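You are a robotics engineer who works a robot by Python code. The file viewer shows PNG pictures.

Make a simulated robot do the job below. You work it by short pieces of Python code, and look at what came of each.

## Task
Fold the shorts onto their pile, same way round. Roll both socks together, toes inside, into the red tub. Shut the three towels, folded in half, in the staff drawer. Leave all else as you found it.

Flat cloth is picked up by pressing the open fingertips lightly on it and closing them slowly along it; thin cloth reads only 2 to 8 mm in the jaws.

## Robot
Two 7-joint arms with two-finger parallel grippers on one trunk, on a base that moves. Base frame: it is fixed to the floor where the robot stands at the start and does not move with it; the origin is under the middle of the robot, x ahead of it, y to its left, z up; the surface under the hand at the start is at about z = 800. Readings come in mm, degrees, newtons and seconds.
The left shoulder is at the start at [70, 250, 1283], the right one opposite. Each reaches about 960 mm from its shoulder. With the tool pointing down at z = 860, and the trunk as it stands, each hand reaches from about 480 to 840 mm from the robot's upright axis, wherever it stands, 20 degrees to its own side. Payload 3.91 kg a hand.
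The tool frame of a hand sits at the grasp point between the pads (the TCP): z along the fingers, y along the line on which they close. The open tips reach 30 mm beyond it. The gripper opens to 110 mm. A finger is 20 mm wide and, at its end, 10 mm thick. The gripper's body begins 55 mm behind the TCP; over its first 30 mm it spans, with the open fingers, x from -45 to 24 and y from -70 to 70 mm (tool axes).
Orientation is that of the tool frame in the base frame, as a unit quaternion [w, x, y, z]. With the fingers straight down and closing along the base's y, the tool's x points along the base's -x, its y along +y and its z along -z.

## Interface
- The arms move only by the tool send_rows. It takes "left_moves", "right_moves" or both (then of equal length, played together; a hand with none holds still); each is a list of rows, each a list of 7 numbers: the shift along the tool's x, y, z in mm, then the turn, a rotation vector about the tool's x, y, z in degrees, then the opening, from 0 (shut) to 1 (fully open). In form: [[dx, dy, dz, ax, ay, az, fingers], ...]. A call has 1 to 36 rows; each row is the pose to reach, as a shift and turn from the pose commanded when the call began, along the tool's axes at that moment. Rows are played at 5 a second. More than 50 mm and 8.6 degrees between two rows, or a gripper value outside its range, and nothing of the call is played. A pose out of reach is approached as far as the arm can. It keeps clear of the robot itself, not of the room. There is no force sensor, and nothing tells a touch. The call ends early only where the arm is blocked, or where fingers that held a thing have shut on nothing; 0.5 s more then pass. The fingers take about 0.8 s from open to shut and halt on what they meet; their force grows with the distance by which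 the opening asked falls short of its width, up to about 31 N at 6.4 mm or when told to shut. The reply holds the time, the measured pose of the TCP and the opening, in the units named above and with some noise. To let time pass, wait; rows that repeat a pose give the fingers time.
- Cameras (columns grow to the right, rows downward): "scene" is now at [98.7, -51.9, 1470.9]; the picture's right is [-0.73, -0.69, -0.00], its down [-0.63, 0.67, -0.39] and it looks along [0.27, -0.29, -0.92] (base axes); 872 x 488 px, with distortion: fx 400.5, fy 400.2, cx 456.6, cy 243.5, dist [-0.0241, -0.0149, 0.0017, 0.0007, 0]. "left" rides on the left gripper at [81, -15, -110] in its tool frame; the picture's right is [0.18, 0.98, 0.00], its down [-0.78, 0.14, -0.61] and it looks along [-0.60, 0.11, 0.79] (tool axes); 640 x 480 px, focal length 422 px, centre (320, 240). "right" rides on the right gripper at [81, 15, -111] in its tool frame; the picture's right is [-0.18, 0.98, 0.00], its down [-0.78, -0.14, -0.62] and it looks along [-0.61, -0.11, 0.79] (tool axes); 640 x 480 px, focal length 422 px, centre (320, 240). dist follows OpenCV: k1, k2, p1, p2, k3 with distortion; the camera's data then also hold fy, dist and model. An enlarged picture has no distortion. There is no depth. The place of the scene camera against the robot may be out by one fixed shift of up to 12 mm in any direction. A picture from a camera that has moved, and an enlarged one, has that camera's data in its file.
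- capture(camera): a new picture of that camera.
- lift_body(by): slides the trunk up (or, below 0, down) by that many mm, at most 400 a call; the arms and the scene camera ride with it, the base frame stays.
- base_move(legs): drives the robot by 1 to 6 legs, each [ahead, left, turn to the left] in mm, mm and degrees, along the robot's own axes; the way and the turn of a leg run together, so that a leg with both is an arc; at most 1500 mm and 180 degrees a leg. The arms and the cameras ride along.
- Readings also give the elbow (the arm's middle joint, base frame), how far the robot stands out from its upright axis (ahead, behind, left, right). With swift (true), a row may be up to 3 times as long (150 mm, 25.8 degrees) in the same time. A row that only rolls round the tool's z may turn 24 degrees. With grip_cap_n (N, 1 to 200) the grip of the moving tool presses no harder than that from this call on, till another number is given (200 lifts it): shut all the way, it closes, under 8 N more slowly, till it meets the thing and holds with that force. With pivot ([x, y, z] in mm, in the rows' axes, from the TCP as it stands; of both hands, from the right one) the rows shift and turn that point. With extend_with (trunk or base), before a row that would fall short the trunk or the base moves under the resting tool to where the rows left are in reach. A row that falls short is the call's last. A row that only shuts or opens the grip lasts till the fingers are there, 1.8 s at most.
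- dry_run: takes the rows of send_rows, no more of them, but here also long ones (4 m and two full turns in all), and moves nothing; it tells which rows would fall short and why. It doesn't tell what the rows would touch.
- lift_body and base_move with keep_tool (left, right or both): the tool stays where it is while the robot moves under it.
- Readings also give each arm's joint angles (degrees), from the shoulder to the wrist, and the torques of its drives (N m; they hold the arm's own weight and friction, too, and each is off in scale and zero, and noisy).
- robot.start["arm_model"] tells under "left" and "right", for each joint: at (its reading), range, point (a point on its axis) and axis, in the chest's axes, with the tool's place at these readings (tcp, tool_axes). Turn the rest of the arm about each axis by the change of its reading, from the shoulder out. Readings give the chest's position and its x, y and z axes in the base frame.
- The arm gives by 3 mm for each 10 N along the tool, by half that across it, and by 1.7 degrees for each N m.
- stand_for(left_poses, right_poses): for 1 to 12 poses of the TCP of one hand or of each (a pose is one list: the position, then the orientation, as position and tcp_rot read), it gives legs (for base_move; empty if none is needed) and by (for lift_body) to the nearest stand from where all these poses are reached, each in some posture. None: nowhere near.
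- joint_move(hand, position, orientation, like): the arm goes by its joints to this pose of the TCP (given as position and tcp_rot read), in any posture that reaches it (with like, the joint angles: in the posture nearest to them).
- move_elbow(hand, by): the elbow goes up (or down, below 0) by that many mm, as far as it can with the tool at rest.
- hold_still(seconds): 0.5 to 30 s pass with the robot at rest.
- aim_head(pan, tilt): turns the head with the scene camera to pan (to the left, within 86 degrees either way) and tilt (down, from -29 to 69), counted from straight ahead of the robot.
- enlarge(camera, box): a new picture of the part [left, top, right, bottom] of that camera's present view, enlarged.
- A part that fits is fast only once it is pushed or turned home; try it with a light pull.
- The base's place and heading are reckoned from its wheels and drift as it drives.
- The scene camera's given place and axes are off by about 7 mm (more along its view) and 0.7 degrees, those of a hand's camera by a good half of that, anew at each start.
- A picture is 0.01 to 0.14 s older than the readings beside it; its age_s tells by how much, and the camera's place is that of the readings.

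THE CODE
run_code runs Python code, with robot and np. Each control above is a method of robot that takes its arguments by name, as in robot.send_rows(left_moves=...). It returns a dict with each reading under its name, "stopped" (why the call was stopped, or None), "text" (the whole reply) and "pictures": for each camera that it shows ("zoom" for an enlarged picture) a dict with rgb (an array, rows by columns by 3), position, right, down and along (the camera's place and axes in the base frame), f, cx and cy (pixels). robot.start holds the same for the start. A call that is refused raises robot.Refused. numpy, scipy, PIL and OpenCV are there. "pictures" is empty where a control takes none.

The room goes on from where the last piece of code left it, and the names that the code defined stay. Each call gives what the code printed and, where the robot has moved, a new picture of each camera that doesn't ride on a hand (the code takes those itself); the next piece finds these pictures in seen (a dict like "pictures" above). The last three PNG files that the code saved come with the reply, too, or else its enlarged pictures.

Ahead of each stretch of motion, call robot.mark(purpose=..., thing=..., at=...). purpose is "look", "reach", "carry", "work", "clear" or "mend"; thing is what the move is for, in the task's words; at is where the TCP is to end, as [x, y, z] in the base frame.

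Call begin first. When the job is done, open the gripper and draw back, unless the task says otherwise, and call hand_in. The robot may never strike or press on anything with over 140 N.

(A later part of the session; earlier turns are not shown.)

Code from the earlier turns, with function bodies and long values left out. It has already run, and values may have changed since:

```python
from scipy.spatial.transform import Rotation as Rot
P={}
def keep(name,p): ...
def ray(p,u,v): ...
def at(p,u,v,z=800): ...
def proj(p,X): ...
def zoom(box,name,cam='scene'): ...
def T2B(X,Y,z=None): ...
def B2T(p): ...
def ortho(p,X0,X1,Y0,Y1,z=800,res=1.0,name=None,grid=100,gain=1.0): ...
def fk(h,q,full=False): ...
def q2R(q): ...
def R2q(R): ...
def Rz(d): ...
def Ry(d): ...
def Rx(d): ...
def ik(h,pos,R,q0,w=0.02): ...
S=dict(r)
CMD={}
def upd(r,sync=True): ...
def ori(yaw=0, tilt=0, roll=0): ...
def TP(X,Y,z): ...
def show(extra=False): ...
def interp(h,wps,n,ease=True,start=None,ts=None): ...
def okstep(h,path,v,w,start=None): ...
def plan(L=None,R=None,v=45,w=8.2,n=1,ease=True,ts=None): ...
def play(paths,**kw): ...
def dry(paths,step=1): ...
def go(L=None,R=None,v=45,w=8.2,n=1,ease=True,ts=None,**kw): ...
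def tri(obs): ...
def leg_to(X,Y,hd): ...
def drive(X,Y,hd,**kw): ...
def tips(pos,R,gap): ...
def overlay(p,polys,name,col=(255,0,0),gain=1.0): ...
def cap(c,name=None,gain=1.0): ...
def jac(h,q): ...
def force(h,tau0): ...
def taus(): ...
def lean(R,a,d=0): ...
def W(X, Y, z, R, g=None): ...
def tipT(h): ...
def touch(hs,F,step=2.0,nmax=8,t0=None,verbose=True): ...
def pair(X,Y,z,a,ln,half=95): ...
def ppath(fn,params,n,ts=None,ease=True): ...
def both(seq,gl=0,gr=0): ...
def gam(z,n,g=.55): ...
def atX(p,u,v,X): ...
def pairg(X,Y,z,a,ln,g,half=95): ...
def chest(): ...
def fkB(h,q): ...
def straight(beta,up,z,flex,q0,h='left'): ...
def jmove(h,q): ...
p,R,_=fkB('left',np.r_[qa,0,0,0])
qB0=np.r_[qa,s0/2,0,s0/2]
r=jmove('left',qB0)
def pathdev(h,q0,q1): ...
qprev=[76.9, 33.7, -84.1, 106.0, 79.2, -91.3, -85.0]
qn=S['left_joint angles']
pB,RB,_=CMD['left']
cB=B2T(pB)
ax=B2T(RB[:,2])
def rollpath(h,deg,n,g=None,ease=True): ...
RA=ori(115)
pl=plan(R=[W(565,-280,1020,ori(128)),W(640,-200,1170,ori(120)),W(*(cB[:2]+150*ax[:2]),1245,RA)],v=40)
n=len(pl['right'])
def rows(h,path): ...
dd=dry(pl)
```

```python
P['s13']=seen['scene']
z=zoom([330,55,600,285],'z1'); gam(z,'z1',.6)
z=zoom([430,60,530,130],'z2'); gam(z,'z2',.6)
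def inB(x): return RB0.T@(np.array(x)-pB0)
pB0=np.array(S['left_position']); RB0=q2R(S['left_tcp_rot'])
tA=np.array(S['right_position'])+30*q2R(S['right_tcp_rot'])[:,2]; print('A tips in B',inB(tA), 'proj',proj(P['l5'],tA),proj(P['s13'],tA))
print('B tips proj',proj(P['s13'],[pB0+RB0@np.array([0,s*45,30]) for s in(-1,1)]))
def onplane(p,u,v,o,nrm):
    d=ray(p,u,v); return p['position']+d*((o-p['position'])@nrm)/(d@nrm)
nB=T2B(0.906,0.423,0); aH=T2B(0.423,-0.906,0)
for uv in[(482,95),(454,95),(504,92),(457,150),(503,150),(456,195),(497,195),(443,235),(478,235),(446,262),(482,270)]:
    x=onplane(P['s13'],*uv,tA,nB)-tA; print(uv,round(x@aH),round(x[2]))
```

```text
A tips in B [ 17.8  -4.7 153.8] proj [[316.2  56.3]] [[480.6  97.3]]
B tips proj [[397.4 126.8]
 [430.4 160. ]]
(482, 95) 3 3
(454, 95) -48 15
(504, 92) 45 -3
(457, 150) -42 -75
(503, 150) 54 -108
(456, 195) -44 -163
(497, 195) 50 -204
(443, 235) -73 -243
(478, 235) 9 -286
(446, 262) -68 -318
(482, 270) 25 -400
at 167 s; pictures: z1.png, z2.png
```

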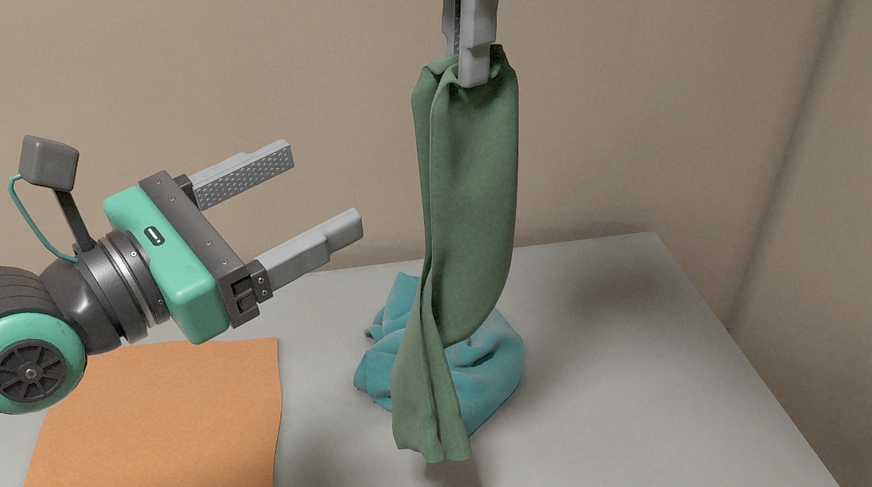

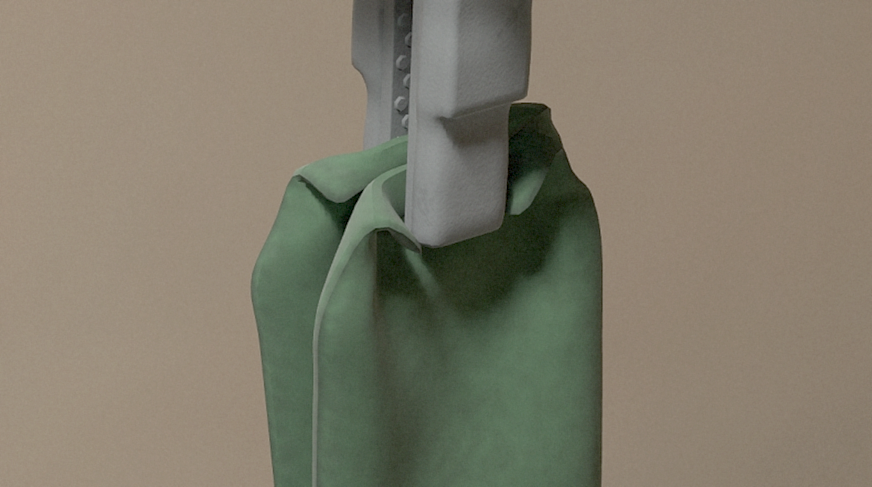

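```python
pB,RB,_=CMD['left']
Rlev=Rot.from_rotvec(np.cross(RB[:,2],aH)/np.linalg.norm(np.cross(RB[:,2],aH))*np.radians(6)).as_matrix()
RBn=Rlev@RB; print(B2T(RBn[:,2]))
tgt=pB+22*RBn[:,2]+np.array([0,0,10.])
print(inB(tgt))
tgtT=B2T(tgt+nB*0)
pl=plan(L=[(pB,RBn,.6)],R=[W(*B2T(tgt+70*aH+[0,0,12]),RA),W(*tgtT,RA)],v=22)
dd=dry(pl)
if 'every row' in dd['text']:
    play(pl); show(); cap('left','l5',1.2); cap('right','r5',1.3); gam(zoom([350,90,480,200],'z1'),'z1',.6)
```

```text
[ 0.4 -0.9  0. ]
[ 7.4 -1.4 23.2]
8 rows: every row is in reach
left T [ 683.   -26.8 1203.4] yaw,tilt,roll [   7.2  -82.9 -108.1] gap 65.5 q [-62.8, 141.2, 40.1, 111.2, 107.3, 38.7, 167.9] elb [ 469.7  418.3 1415.2] tau 
right T [ 694.6  -46.9 1243.6] yaw,tilt,roll [115.1  -0.1  -0.1] gap 4.7 q [103.9, 2.0, -88.1, 62.1, 100.9, -98.3, -63.3] elb [ 446.2 -322.  1379.1] tau 
base T [32.  -6.6] hd -9.7 chest z 1281.6 out [720.0, 290.0, 580.0, 320.0] t 170.2 stopped None
at 171 s; pictures: scene, l5.png, r5.png, z1.png
```

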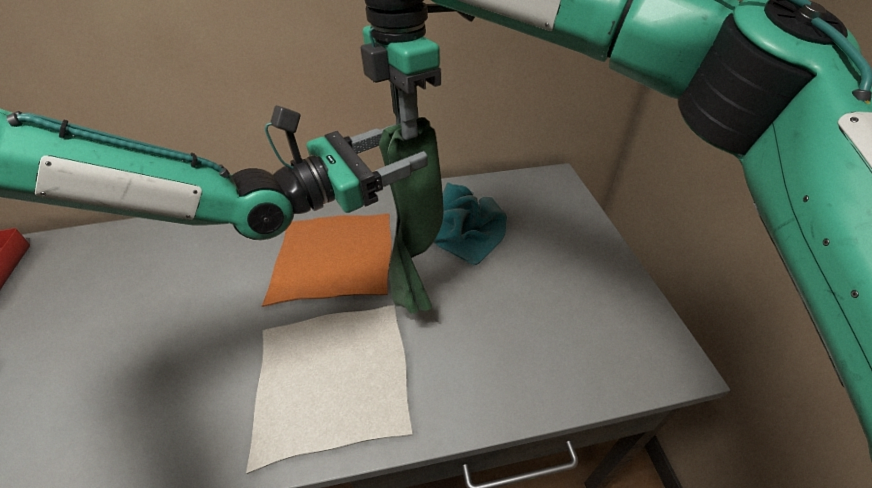

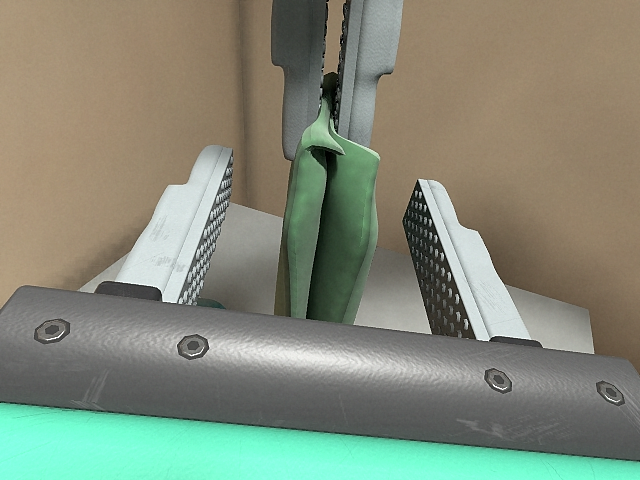

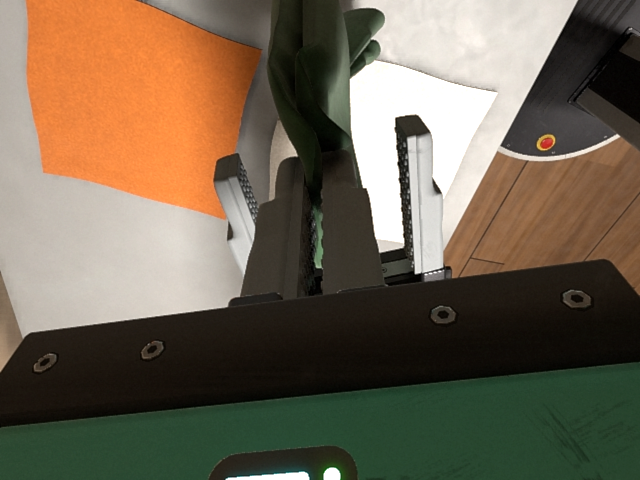

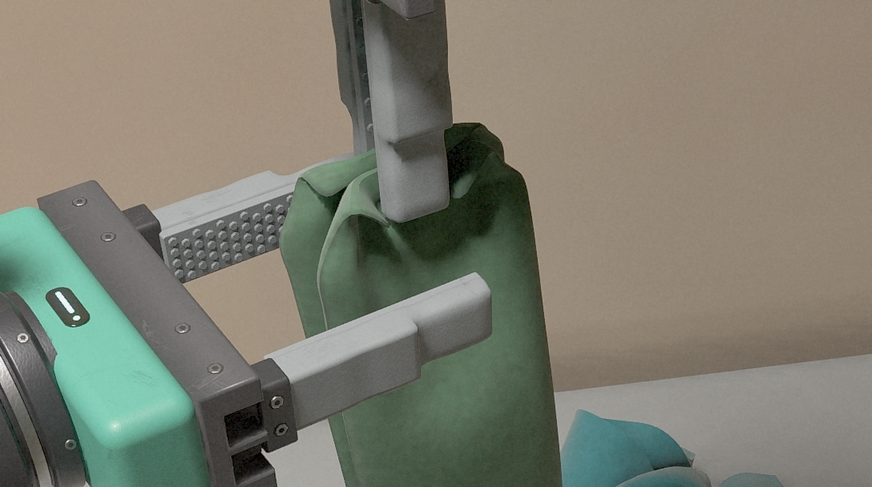

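```python
pB0=np.array(S['left_position']); RB0=q2R(S['left_tcp_rot'])
for zz in(10,14):
    print([inB(onplane(P['l5'],*uv,pB0+zz*RB0[:,2],RB0[:,2])) for uv in[(288,160),(369,150)]])
print([inB(onplane(P['l5'],*uv,pB0+30*RB0[:,2],RB0[:,2])) for uv in[(232,149),(418,179)]])
# scene: left near fingertip corners and right near fingertip corners
for yy,uv in[(-42,(492,290)),(-42,(490,335)),(-12,(398,222)),(-12,(449,206)),(12,(398,222))]:
    for s in(1,-1):
        print(s*yy,uv,inB(onplane(P['z1'],*uv,pB0+s*yy*RB0[:,1],RB0[:,1])))
print(inB(P['z1']['position']))
```

```text
[array([ 21.1, -13. ,  10. ]), array([28.9, 11. , 10. ])]
[array([ 19.1, -13. ,  14. ]), array([27.2, 11.8, 14. ])]
[array([ 11.8, -33.1,  30. ]), array([12.1, 36.1, 30. ])]
-42 (492, 290) [-66.7 -42.   77.4]
42 (492, 290) [11.6 42.  26.8]
-42 (490, 335) [-87.9 -42.   75.9]
42 (490, 335) [-5.7 42.  25.7]
-12 (398, 222) [  3.8 -12.   24.2]
12 (398, 222) [23.8 12.  11.8]
-12 (449, 206) [  2.7 -12.   43.5]
12 (449, 206) [22.7 12.  30. ]
12 (398, 222) [23.8 12.  11.8]
-12 (398, 222) [  3.8 -12.   24.2]
[ 357.6  413.1 -196.5]
at 171 s; pictures: none, as the robot has not moved
```

```python
robot.mark(purpose="work", thing="socks", at=[float(x) for x in pB0])
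go(L=[(None,None,0)],n=4,ease=False); show()
gap=S['left_finger_gap']
if gap>1.0:
    tA=B2T(CMD['right'][0]+30*CMD['right'][1][:,2])
    aT=B2T(aH)
    pl=plan(R=[W(*tA,RA,.3),W(*(tA+[0,0,32]+15*aT),RA,.4),W(*(tA+[0,0,35]+130*aT),RA,.5)],ts=[.3,.55,1],n=8)
    play(pl); show(); cap('left','l5',1.2); gam(zoom([350,90,480,200],'z1'),'z1',.6)
```

```text
left T [ 684.6  -25.8 1204. ] yaw,tilt,roll [   8.8  -82.6 -106.5] gap 4.0 q [-62.7, 141.2, 40.1, 111.0, 107.2, 38.5, 167.8] elb [ 469.7  418.3 1415.2] tau 
right T [ 694.7  -47.6 1243.7] yaw,tilt,roll [115.1  -0.1   0.1] gap 4.7 q [103.9, 2.0, -88.1, 62.1, 101.0, -98.4, -63.4] elb [ 446.6 -323.  1379. ] tau 
base T [32.  -6.6] hd -9.7 chest z 1281.8 out [720.0, 290.0, 580.0, 320.0] t 177.1 stopped None
left T [ 683.4  -26.8 1204.1] yaw,tilt,roll [   8.9  -82.5 -106.2] gap 4.0 q [-62.6, 141.3, 40.1, 111.2, 107.2, 38.5, 167.6] elb [ 469.7  418.3 1415.2] tau 
right T [ 749.7 -165.8 1279.1] yaw,tilt,roll [114.9   0.2   0.1] gap 54.7 q [105.1, 7.1, -87.5, 50.1, 99.0, -102.7, -79.8] elb [ 437.7 -356.9 1386.9] tau 
base T [32.  -6.6] hd -9.7 chest z 1281.8 out [790.0, 290.0, 580.0, 360.0] t 180.2 stopped None
at 181 s; pictures: scene, l5.png, z1.png
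```

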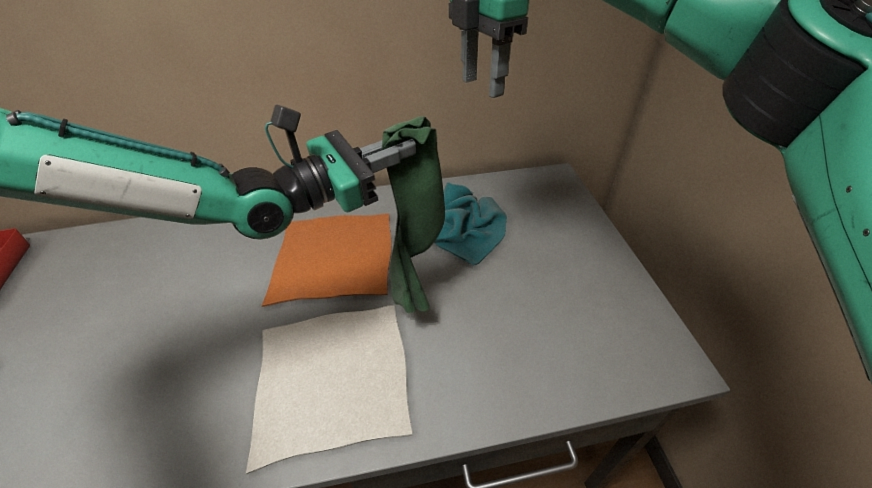

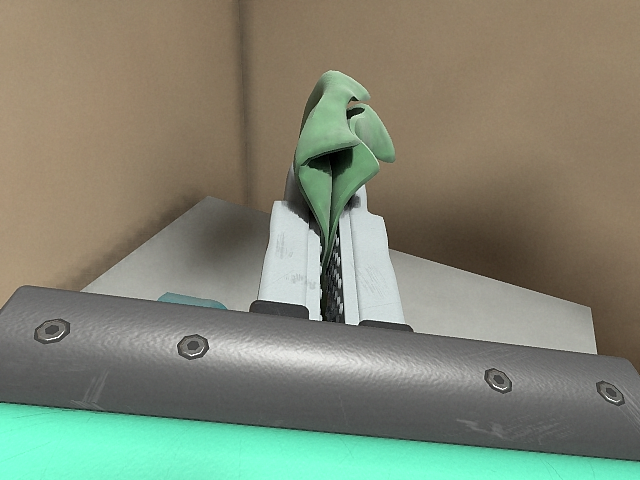

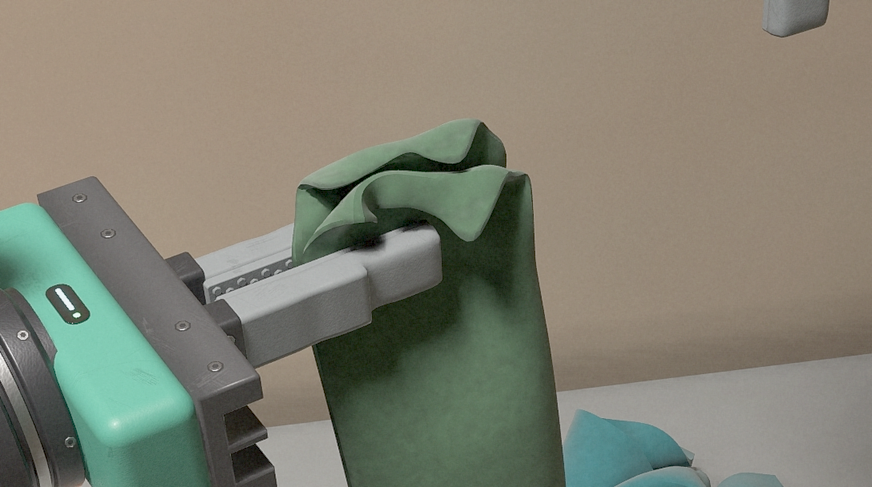

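```python
robot.mark(purpose="work", thing="socks", at=[float(x) for x in pB0])
play({'left':rollpath('left',170,11,ease=False)}); show()
cap('left','l5',1.2); gam(zoom([330,90,500,300],'z1'),'z1',.6)
```

```text
left T [ 683.   -27.6 1203.9] yaw,tilt,roll [  58.6   86.3 -123.9] gap 4.0 q [-60.0, 143.9, 35.9, 111.1, 107.6, 42.0, 0.1] elb [ 470.8  403.9 1433. ] tau 
right T [ 749.7 -165.9 1278.9] yaw,tilt,roll [114.9   0.1   0.1] gap 54.7 q [105.2, 7.0, -87.5, 50.1, 99.0, -102.7, -79.8] elb [ 437.5 -356.1 1386.9] tau 
base T [32.  -6.6] hd -9.7 chest z 1281.5 out [790.0, 290.0, 560.0, 360.0] t 183.3 stopped None
at 184 s; pictures: scene, l5.png, z1.png
```

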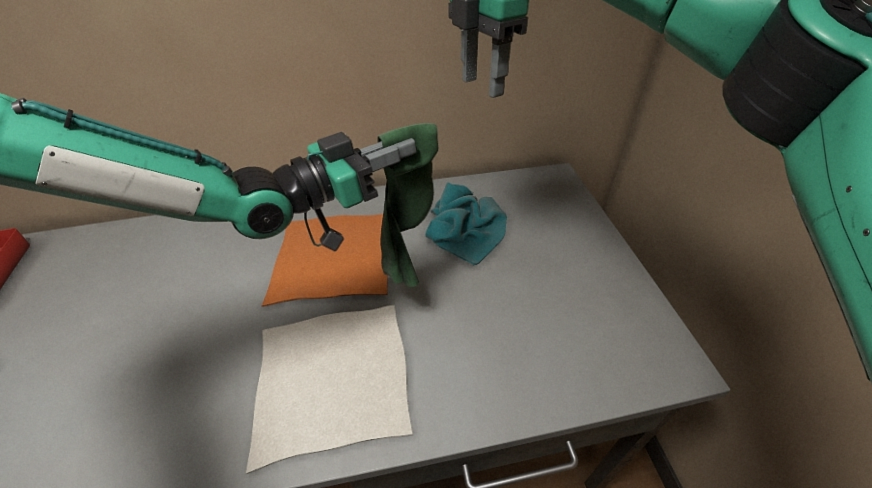

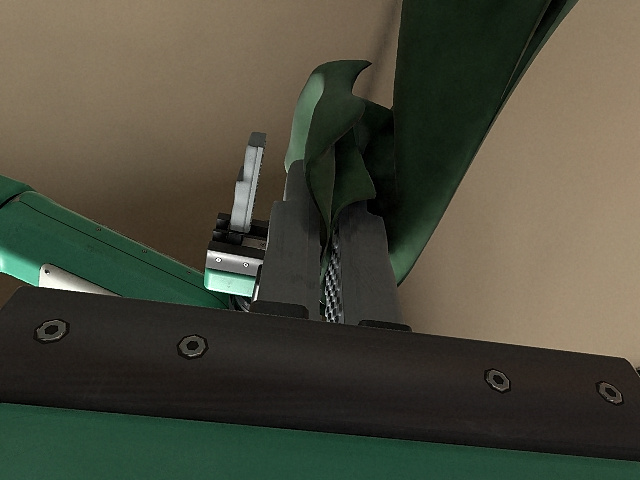

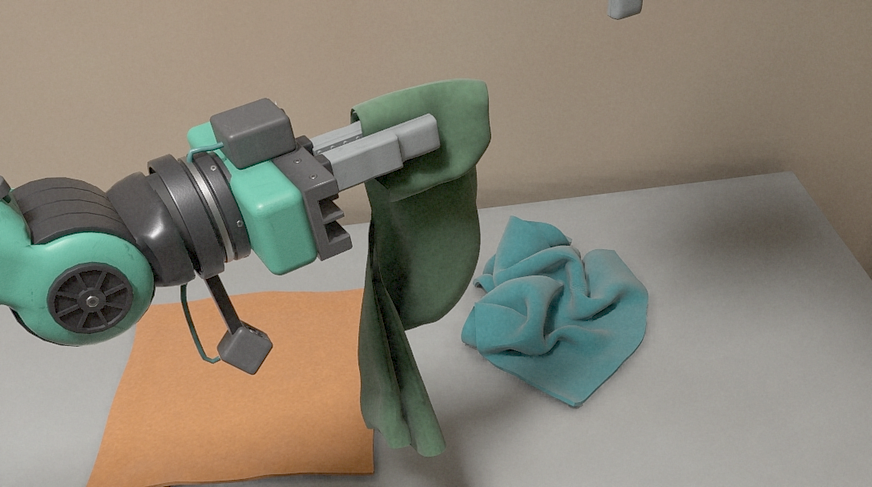

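```python
play({'left':rollpath('left',167,11,ease=False)}); show()
cap('left','l5',1.2); gam(zoom([330,90,500,300],'z1'),'z1',.6); cap('right','r5',1.3)
```

```text
left T [ 683.   -26.9 1203.1] yaw,tilt,roll [-147.9  -73.7   97.5] gap 4.0 q [-58.2, 146.2, 32.5, 111.2, 108.7, 45.1, -165.8] elb [ 470.1  391.1 1446. ] tau 
right T [ 749.8 -166.  1278.8] yaw,tilt,roll [114.9   0.1   0.1] gap 54.7 q [105.1, 7.1, -87.6, 50.1, 99.0, -102.7, -79.8] elb [ 437.8 -356.9 1386.9] tau 
base T [32.  -6.6] hd -9.7 chest z 1281.9 out [790.0, 290.0, 550.0, 360.0] t 188.7 stopped None
at 190 s; pictures: scene, l5.png, z1.png, r5.png
```

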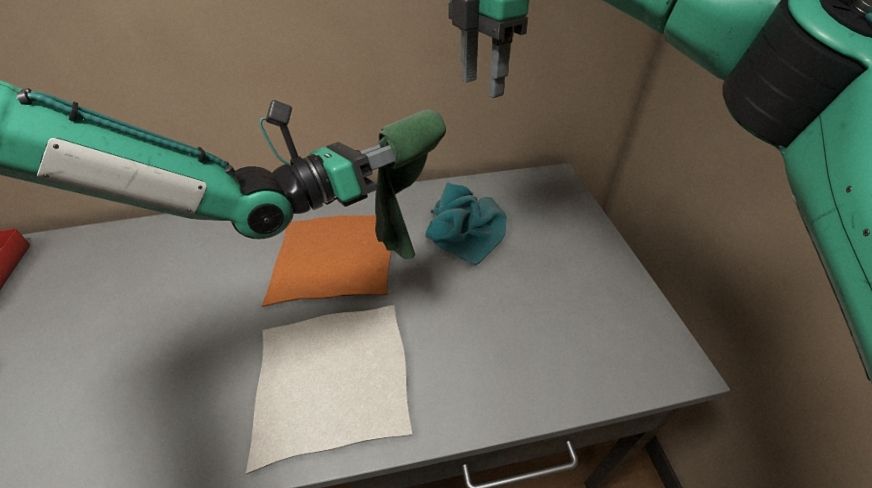

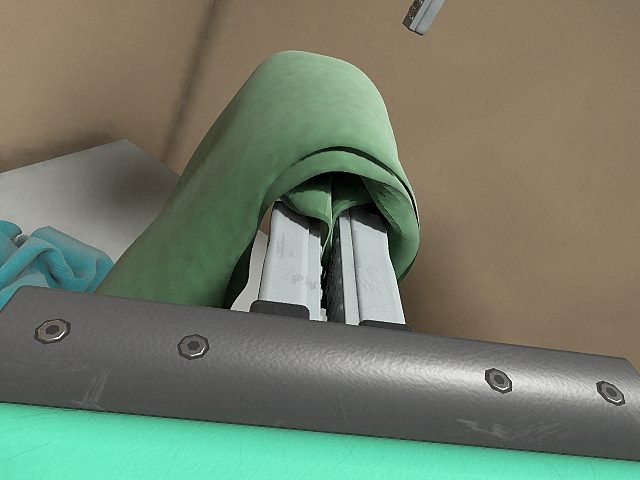

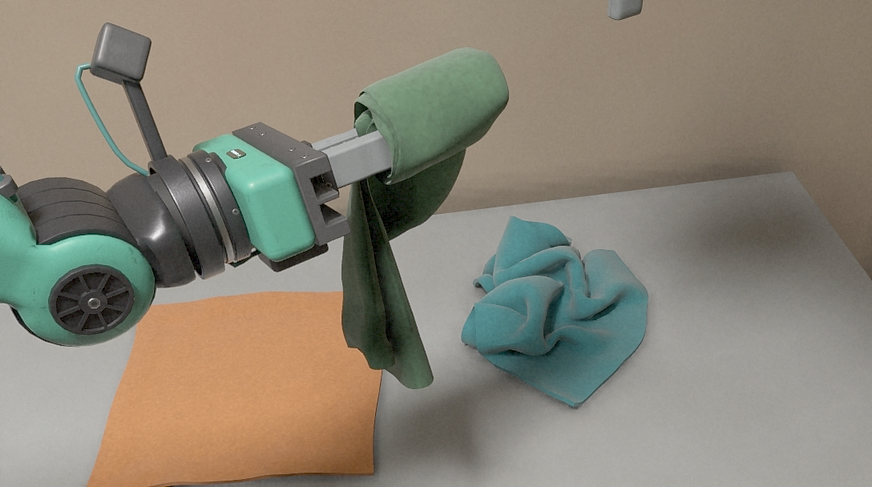

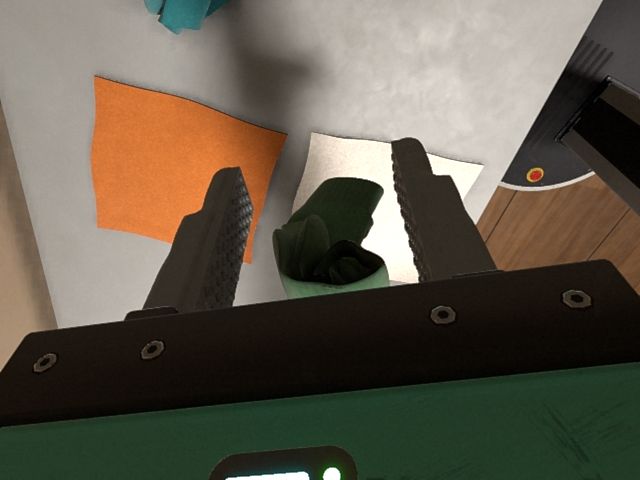

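```python
P['zs']=P['z1']
pB0=np.array(S['left_position']); RB0=q2R(S['left_tcp_rot'])
def inM(x): d=np.array(x)-pB0; return np.array([d@aH,d@nB,d[2]])
def M(a,n,z): return pB0+a*aH+n*nB+np.array([0,0,z])
z=zoom([250,160,410,310],'z2','right'); gam(z,'z2',.4)
for o in([(P['zs'],430,384),(P['r5'],380,186)],[(P['zs'],345,328),(P['r5'],298,208)],[(P['zs'],508,85),(P['r5'],386,268)]):
    x,e=tri(o); print(inM(x),e)
for nn in(0,25,50): print(nn,[inM(onplane(P['zs'],*uv,M(0,nn,0),nB)) for uv in[(430,384),(345,328),(385,366),(395,237),(462,160)]])
```

```text
[  -2.3  -32.3 -181.5] [4.9, 4.9]
[ -22.4   59.8 -189.3] [8.8, 8.8]
[ 77.2 -18.3  23. ] [3.7, 3.7]
0 [array([   8.4,   -0. , -212.5]), array([ -50.1,   -0. , -123.6]), array([ -25.8,    0. , -173.7]), array([ -5. ,   0. , -66.2]), array([ 48.7,  -0. , -27. ])]
25 [array([  20.3,   25. , -240.8]), array([ -41.4,   25. , -147. ]), array([ -15.8,   25. , -199.8]), array([  6.1,  25. , -86.4]), array([ 62.8,  25. , -45. ])]
50 [array([  32.2,   50. , -269.1]), array([ -32.8,   50. , -170.4]), array([  -5.8,   50. , -225.9]), array([  17.3,   50. , -106.5]), array([ 76.9,  50. , -63. ])]
at 193 s; pictures: z2.png
```

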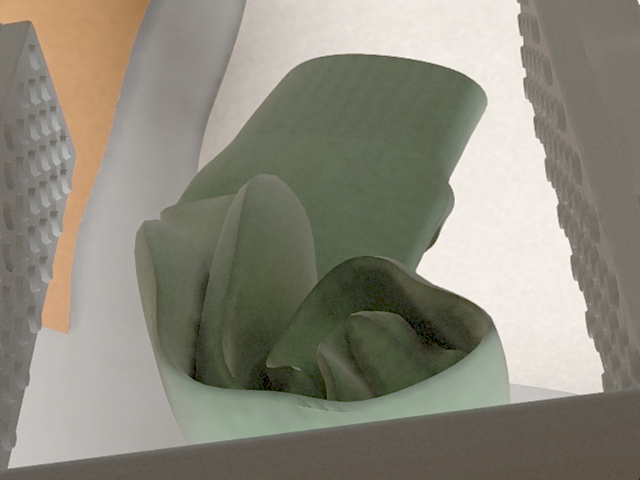

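```python
UP=np.array([0,0,1.])
def Rhor(yawdeg,camup,psi=0):
    z=T2B(np.cos(np.radians(yawdeg)),np.sin(np.radians(yawdeg)),0); x=UP*(1 if camup else -1); y=np.cross(z,x)
    return np.stack([x,y,z],1)@Rz(psi)
def WB(p,R,g=None): return (np.array(p)-30*R[:,2],R,g)
def orbit(psi,l0,camup,a=15,rho=27,yaw=115,lag=0,g=0):
    s,c=np.sin(np.radians(psi)),np.cos(np.radians(psi)); l=l0-rho*np.radians(psi)
    return WB(M(a,rho*c-l*s,-rho*s-l*c),Rhor(yaw,camup,psi-lag),g)
c0,A0=chest()
def ikB(h,wp,q0): return ik(h,A0.T@(wp[0]-c0),A0.T@wp[1],np.array(q0,float),w=.05)
for camup in(False,True):
    pl=plan(R=[WB(M(150,-40,-60),Rot.from_matrix([RA,Rhor(100,camup)]).mean().as_matrix(),.7),WB(M(110,-25,-175),Rhor(95,camup),.8),WB(M(-20,15,-175),Rhor(95,camup),.8),orbit(0,175,camup)])
    path=pl['right']+[orbit(p,175,camup) for p in range(20,301,20)]
    q=S['right_joint angles']; 
    for i,wp in enumerate(path):
        q,e=ikB('right',wp,q)
        if i%4==0 or i>=len(path)-16: print(i,q,round(e,1)) if (i%3==0) else None
    print(camup,len(pl['right'])); dry({'right':pl['right'][1::2]+path[-15:]})
```

```text
0 [ 104.     8.8  -86.6   51.6  100.2 -101.8  -79.4] 0.0
12 [ 71.   24.5 -66.1  57.5 130.  -83.6 -86.6] 0.0
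24 [  62.7    0.6  -61.    30.5  142.1  -92.1 -100.4] 0.0
27 [ 61.5   9.3 -64.7  43.4 146.  -94.3 -77.8] 0.1
30 [ 68.6  31.4 -75.1  80.7 161.6 -77.5 -10. ] 0.0
33 [ 76.5  26.  -68.7  75.3 162.  -79.1  61.3] 0.0
36 [ 82.7  10.7 -70.   48.5 162.  -89.2 118.7] 0.0
39 [  83.5   -2.   -73.2   23.   162.  -100.6  170. ] 1.6
False 27
28 rows: right hand would fall short: row 23, 27, 28 (row 23: joint 5, 6 at its end (1 is at the shoulder); short by 29.0 mm and 315.0 degrees; another posture of the arm reaches the last pose; with extend_with the robot looks for a place from which the rows are in reach)
0 [ 104.6    9.4  -87.2   54.3   98.3 -100.3  -80.3] 0.0
12 [  88.3   39.1  -80.6   98.1   82.6  -55.  -110.6] 0.0
24 [  91.4   25.7 -132.5   68.    38.8   61.4 -117.5] 0.0
36 [  75.5   -6.  -130.4   16.1   29.7  100.5 -114.7] 0.1
39 [  94.1   11.7 -140.    62.4   34.    88.   -89.8] 0.0
42 [ 113.7   18.1 -145.    82.7   40.1   85.7  -29. ] 0.0
45 [ 116.9    9.8 -145.    67.6   48.1   92.9   42.1] 0.0
48 [ 105.1   -1.4 -145.    38.8   51.7  100.6  112.3] 0.0
51 [  97.9   -3.9 -145.    31.2   50.5  100.6  170. ] 9.6
True 38
34 rows: right hand would fall short: row 10, 11, 12, 13, 14, 15, 16, 17, 18, 19, 20, 21, 22, 23, 24 (row 10: joint 7 at its end (1 is at the shoulder); short by 19.0 mm and 9.0 degrees; another posture of the arm reaches the last pose; with extend_with the robot looks for a place from which the rows are in reach)
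at 194 s; pictures: scene
```

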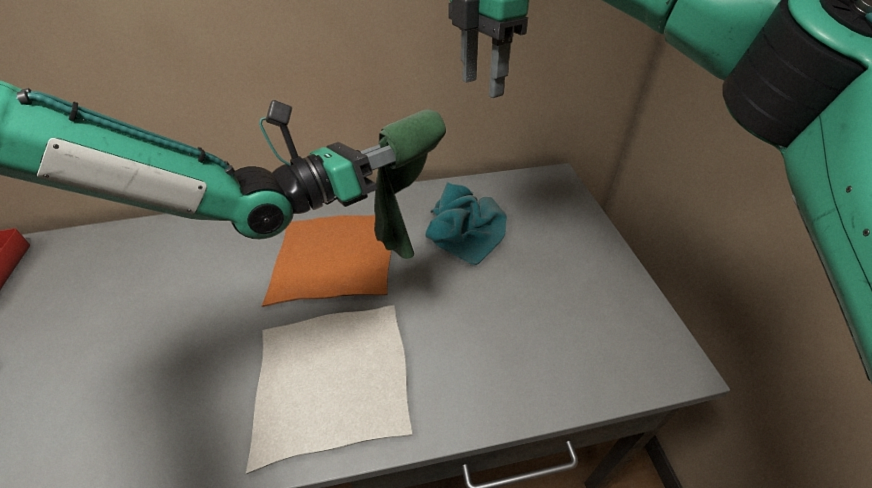

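```python
for yaw in(80,95):
    pl=plan(R=[WB(M(150,-60,-70),Rot.from_matrix([RA,Rhor(yaw,False)]).mean().as_matrix(),.7),WB(M(90,-50,-175),Rhor(yaw,False),.8),WB(M(-20,20,-175),Rhor(yaw,False),.8),orbit(0,175,False,yaw=yaw)])
    path=pl['right']+[orbit(p,175,False,yaw=yaw,lag=.15*p) for p in range(20,301,20)]
    q=S['right_joint angles']; print('yaw',yaw,len(pl['right']))
    for i,wp in enumerate(path):
        q,e=ikB('right',wp,q)
        if i>=len(path)-18 and (len(path)-1-i)%3==0: print(i,q,round(e,1))
    dry({'right':pl['right'][1::2]+path[-15:-6]})
```

```text
yaw 80 22
21 [ 49.9  17.7 -57.3  68.  138.7 -50.3 -90.1] 0.0
24 [ 54.6  42.4 -69.1 102.2 153.1 -34.6 -37.7] 0.0
27 [ 74.8  46.4 -76.9 108.3 162.  -29.4  21.9] 0.0
30 [ 82.8  34.7 -77.9  92.7 162.  -33.3  77.7] 0.0
33 [ 80.1  25.3 -77.5  78.4 162.  -38.2 123.6] 0.0
36 [ 75.7  24.6 -77.3  76.8 162.  -39.  169.9] 0.0
20 rows: every row is in reach
yaw 95 22
21 [ 56.8  11.  -59.5  50.3 142.6 -72.3 -95.4] 0.0
24 [ 58.   36.9 -69.3  90.8 154.8 -55.2 -38.7] 0.0
27 [ 73.2  40.3 -72.8  96.9 162.  -50.8  21.4] 0.0
30 [ 80.6  28.  -72.8  79.4 162.  -55.9  75.9] 0.0
33 [ 80.   17.8 -74.   62.4 162.  -62.2 121.4] 0.0
36 [ 76.6  17.1 -75.   60.6 162.  -63.  168.2] 0.0
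20 rows: every row is in reach
at 194 s; pictures: scene
```

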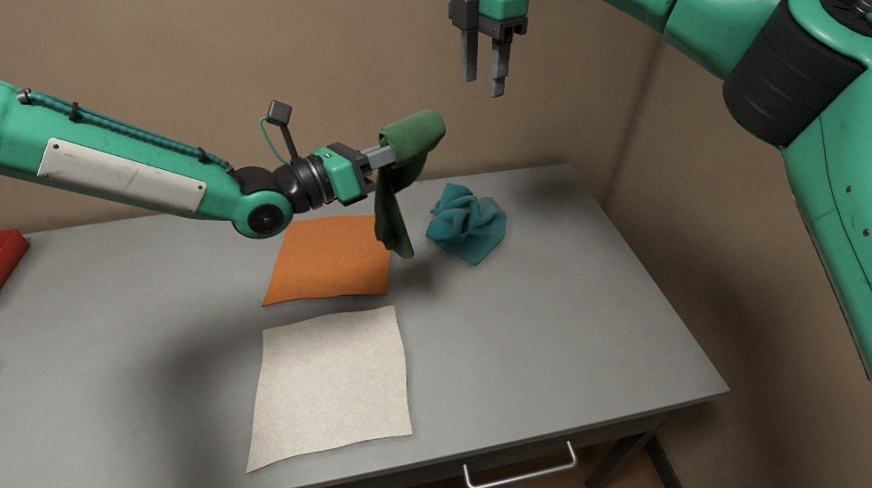

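```python
Rg=Rhor(78,False)
robot.mark(purpose="reach", thing="socks", at=[float(x) for x in M(0,10,-175)])
pl=plan(R=[WB(M(150,-60,-80),Rot.from_matrix([RA,Rg]).mean().as_matrix(),.7),WB(M(75,-52,-175),Rg,.85)])
dd=dry(pl)
if 'every row' in dd['text']:
    play(pl); show(); gam(cap('right'),'r5',.6); gam(zoom([330,90,560,310],'z1'),'z1',.6)
```

```text
15 rows: every row is in reach
left T [ 683.4  -27.8 1203.8] yaw,tilt,roll [-148.3  -73.6   97. ] gap 4.0 q [-58.4, 146.0, 33.0, 110.9, 108.3, 44.4, -165.5] elb [ 470.7  392.2 1445. ] tau 
right T [ 661.  -148.5 1027.3] yaw,tilt,roll [-59.5  89.7 137.2] gap 93.6 q [44.4, 30.7, -54.5, 80.6, 141.3, -49.5, -89.7] elb [ 282.3 -494.  1039.1] tau 
base T [32.  -6.6] hd -9.7 chest z 1282.0 out [710.0, 290.0, 550.0, 530.0] t 197.1 stopped None
at 197 s; pictures: scene, r5.png, z1.png
```

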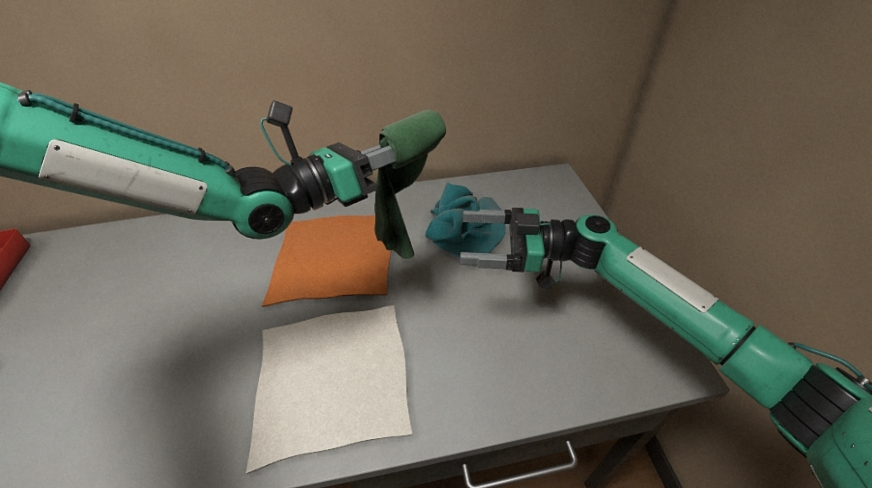

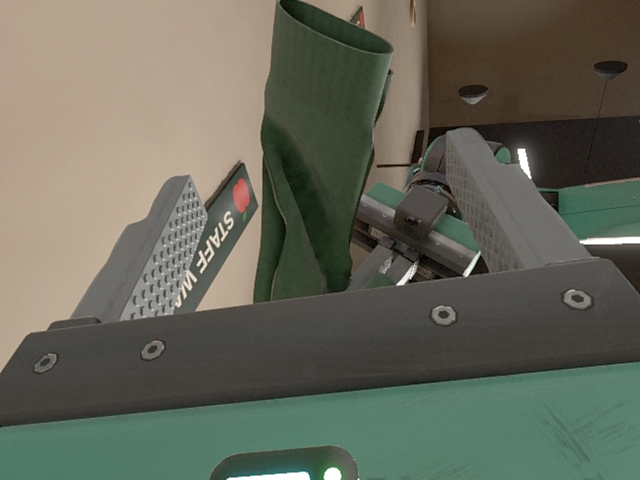

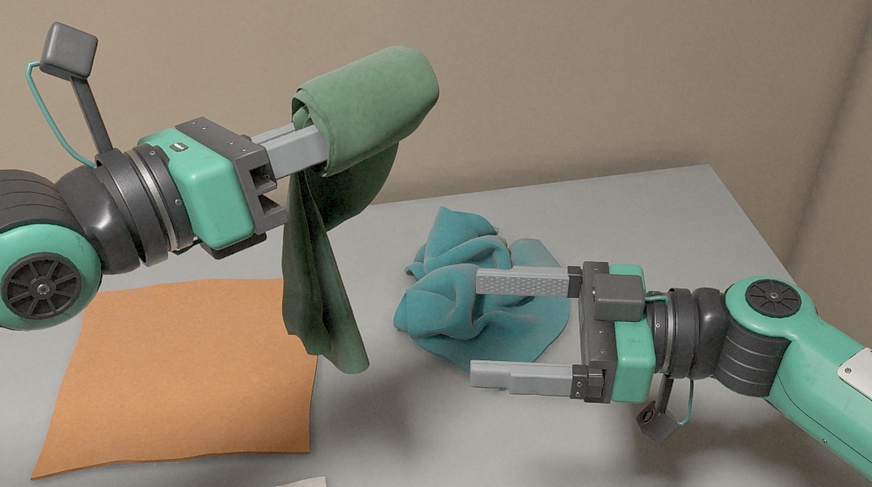

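```python
for o in([(P['z1'],366,371),(P['right'],392,46)],[(P['z1'],340,372),(P['right'],279,1)],[(P['z1'],315,353),(P['right'],393,72)],[(P['z1'],289,333),(P['right'],393,72)],[(P['zs'],430,384),(P['right'],392,46)]):
    x,e=tri(o); print(inM(x),e)
print(inM(tri([(P['r5'],380,186),(P['right'],392,46)])[0]),tri([(P['r5'],380,186),(P['right'],392,46)])[1])
print(inM(tri([(P['r5'],330,176),(P['right'],279,1)])[0]),tri([(P['r5'],330,176),(P['right'],279,1)])[1])
gam(zoom([220,0,440,200],'z2','right'),'z2',.45)
gam(zoom([360,190,450,270],'z3'),'z3',.4)
```

```text
[  -7.2  -32.4 -191.2] [7.6, 7.6]
[  -2.5   19.9 -224.1] [3.7, 3.7]
[ -38.5  -14.4 -167.3] [6.6, 6.6]
[ -53.    -1.4 -156.7] [12.2, 12.2]
[  -8.5  -30.4 -189.5] [9.0, 9.0]
[  -8.6  -37.2 -197.3] [0.6, 0.6]
[   1.5   16.8 -221.5] [2.5, 2.5]
at 197 s; pictures: z2.png, z3.png
```

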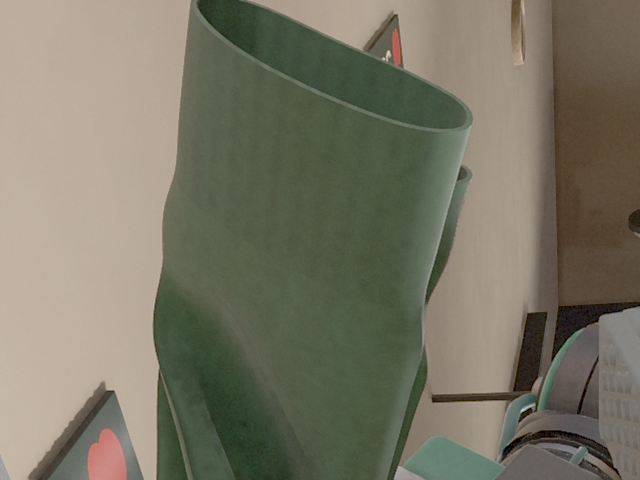

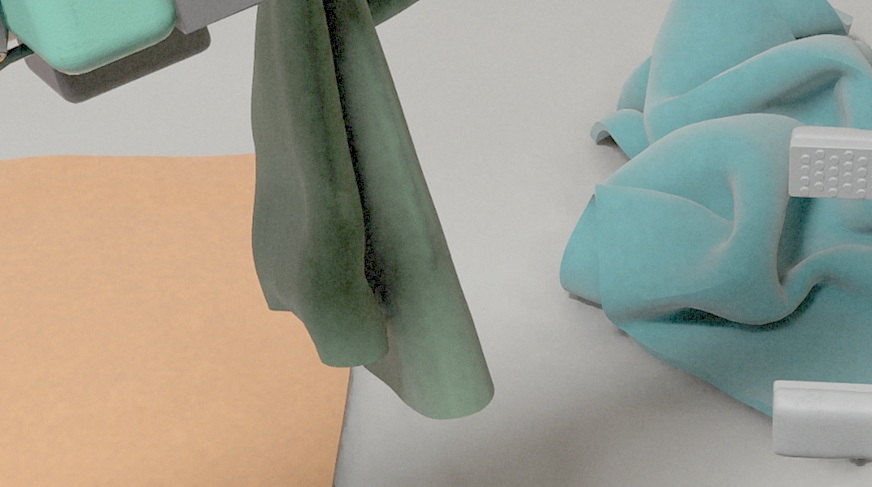

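```python
Rg=Rhor(56,False)
def FP(f,p,z): return M(-0.515*f+0.857*p,0.857*f+0.515*p,z)
pl=plan(R=[WB(FP(-50,-12,-157),Rhor(60,False),.85),WB(FP(36,-17,-153),Rg,.85)],v=25)
dd=dry(pl)
if 'every row' in dd['text']:
    play(pl); gam(zoom([330,90,560,310],'z2'),'z2',.6)
    go(R=[(None,None,0)],n=7,ease=False)
    show(); gam(cap('right'),'r5',.6); gam(zoom([330,90,560,310],'z1'),'z1',.6)
```

```text
9 rows: every row is in reach
left T [ 683.4  -27.6 1203.7] yaw,tilt,roll [-148.5  -73.6   96.9] gap 4.0 q [-58.4, 146.0, 33.0, 110.9, 108.4, 44.4, -165.5] elb [ 470.7  392.2 1445. ] tau 
right T [ 673.2  -13.5 1050.3] yaw,tilt,roll [-15.   89.6  71.1] gap 4.0 q [52.5, 24.6, -73.6, 93.2, 127.6, -2.1, -71.2] elb [ 332.  -460.9 1060.1] tau 
base T [32.  -6.6] hd -9.7 chest z 1281.7 out [670.0, 290.0, 550.0, 480.0] t 202.9 stopped None
at 203 s; pictures: scene, z2.png, r5.png, z1.png
```

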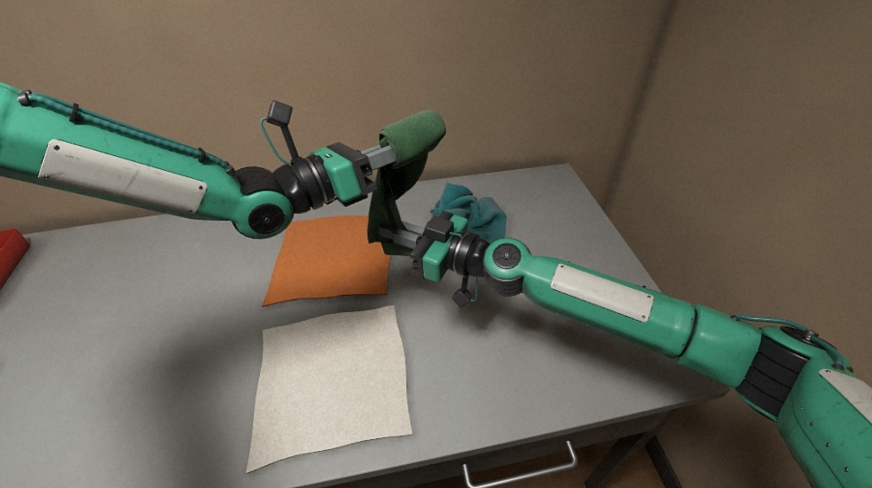

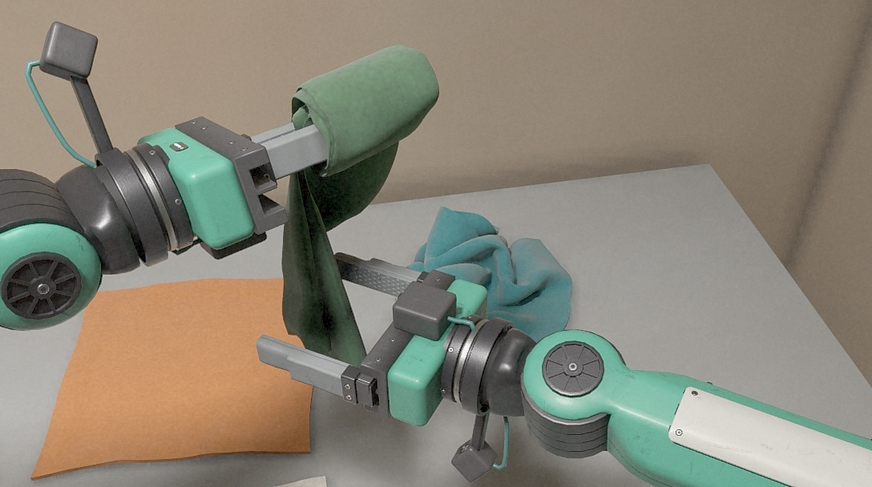

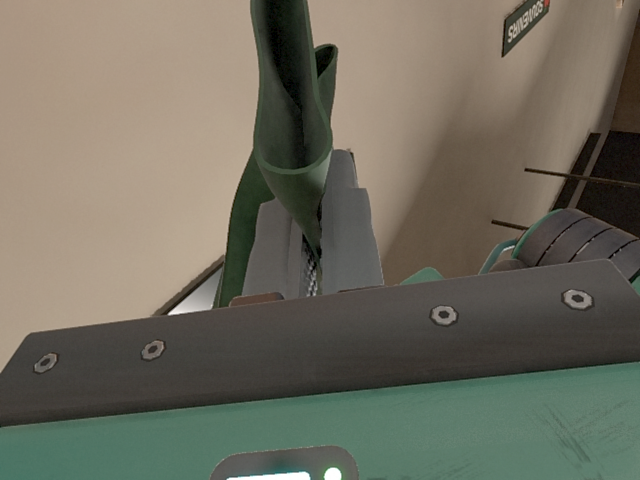

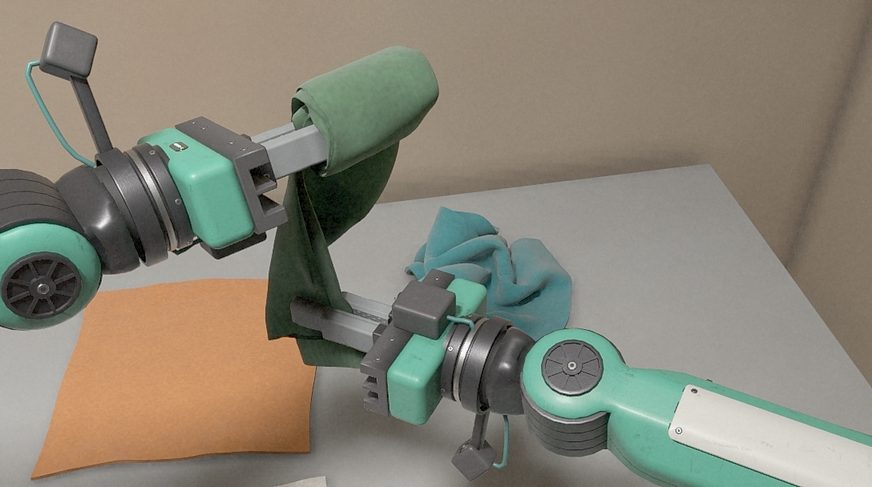

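```python
robot.mark(purpose="work", thing="socks", at=[float(x) for x in M(35,25,45)])
def orb(psi,a,yaw,l0): return orbit(psi,l0,False,a=a,rho=25,yaw=yaw,lag=.15*psi)
seg=ppath(orb,[(0,-33,56,153),(25,-8,78,150),(70,5,93,149),(140,6,97,149)],20,ts=[.25,.55,1],ease=False)
pl={'right':seg}; print(okstep('right',seg,50,8.6)); dd=dry(pl)
if 'every row' in dd['text'] and okstep('right',seg,50,8.6):
    t0=taus(); play(pl); show(); cap('left','l5',1.2); gam(zoom([320,60,560,260],'z1'),'z1',.6); print(force('left',t0['left']))
```

```text
True
20 rows: every row is in reach
left T [ 683.4  -27.8 1203.7] yaw,tilt,roll [-148.3  -73.6   97. ] gap 4.0 q [-58.3, 146.0, 33.0, 111.0, 108.4, 44.4, -165.4] elb [ 470.7  392.2 1445. ] tau 
right T [ 622.6  -95.3 1254.7] yaw,tilt,roll [  6.9 -29.2  90. ] gap 4.0 q [64.9, 28.7, -55.3, 88.8, 143.7, -59.3, 52.3] elb [ 358.  -493.9 1140. ] tau 
base T [32.  -6.6] hd -9.7 chest z 1281.1 out [710.0, 290.0, 550.0, 520.0] t 207.5 stopped None
[ 0.8 -0.9  0.8]
at 208 s; pictures: scene, l5.png, z1.png
```

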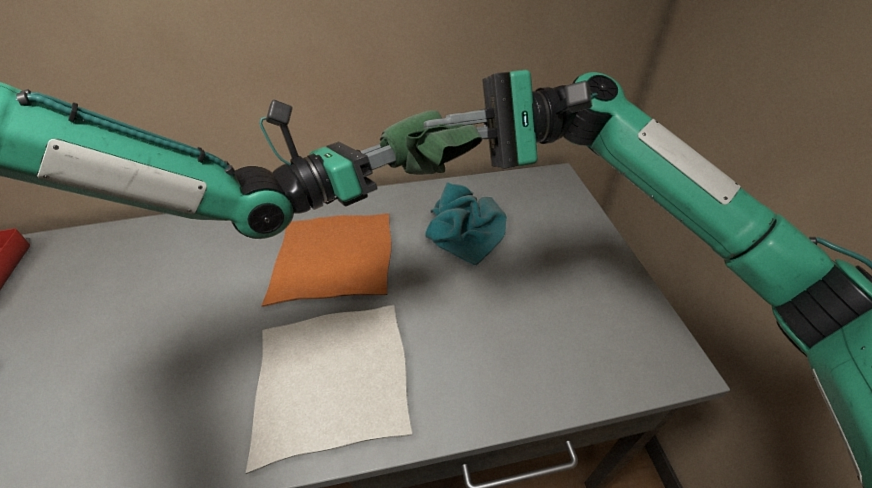

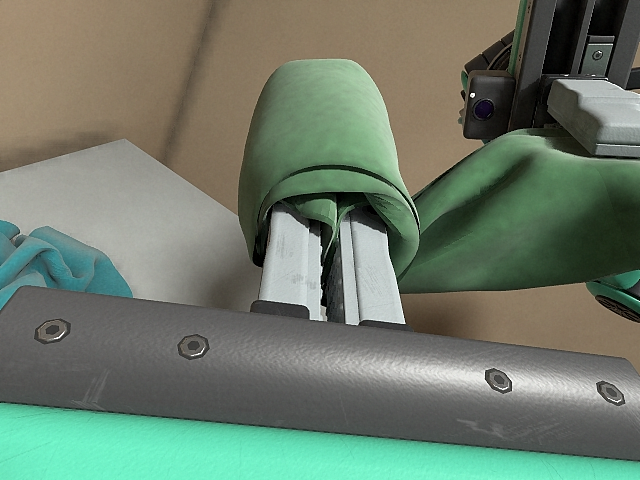

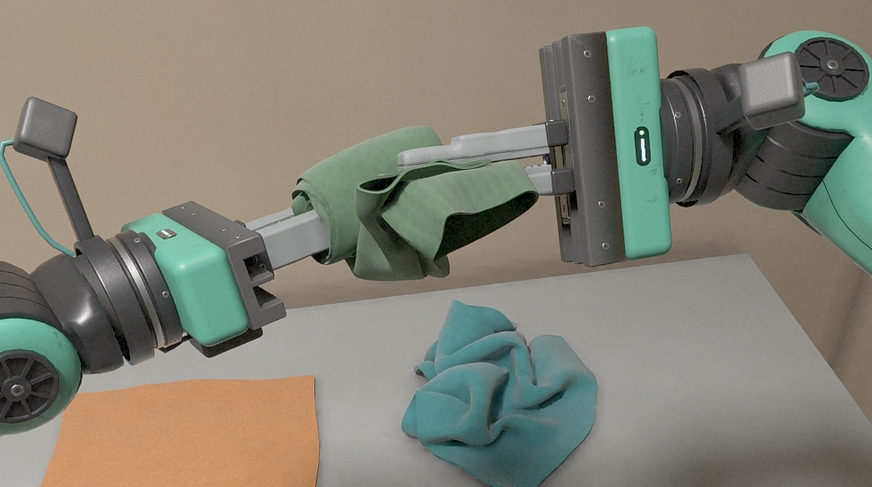

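```python
seg=ppath(orb,[(140,6,97,149),(200,10,101,151),(262,12,103,155)],15,ts=[.5,1],ease=False)
pl={'right':seg}; print(okstep('right',seg,50,8.6),inM(seg[-1][0]+30*seg[-1][1][:,2])); dd=dry(pl)
if 'every row' in dd['text'] and okstep('right',seg,50,8.6):
    t0=taus(); play(pl); show(); cap('left','l5',1.2); gam(zoom([320,50,540,220],'z1'),'z1',.6); print(force('left',t0['left'])); gam(cap('right'),'r5',.6)
```

```text
True [12.  36.8 30.4]
15 rows: every row is in reach
left T [ 683.8  -26.9 1203.1] yaw,tilt,roll [-148.8  -73.5   96.5] gap 4.0 q [-58.3, 145.9, 33.0, 111.1, 108.5, 44.4, -165.5] elb [ 470.7  392.2 1445. ] tau 
right T [ 730.3  -52.6 1233.5] yaw,tilt,roll [-167.2  -47.3  -90.5] gap 4.3 q [71.5, 9.2, -54.5, 52.9, 142.9, -78.7, 145.2] elb [ 430.  -373.8 1167.1] tau 
base T [32.  -6.6] hd -9.7 chest z 1281.4 out [830.0, 290.0, 550.0, 390.0] t 211.4 stopped None
[ 1.2  3.9 -2.7]
at 212 s; pictures: scene, l5.png, z1.png, r5.png
```

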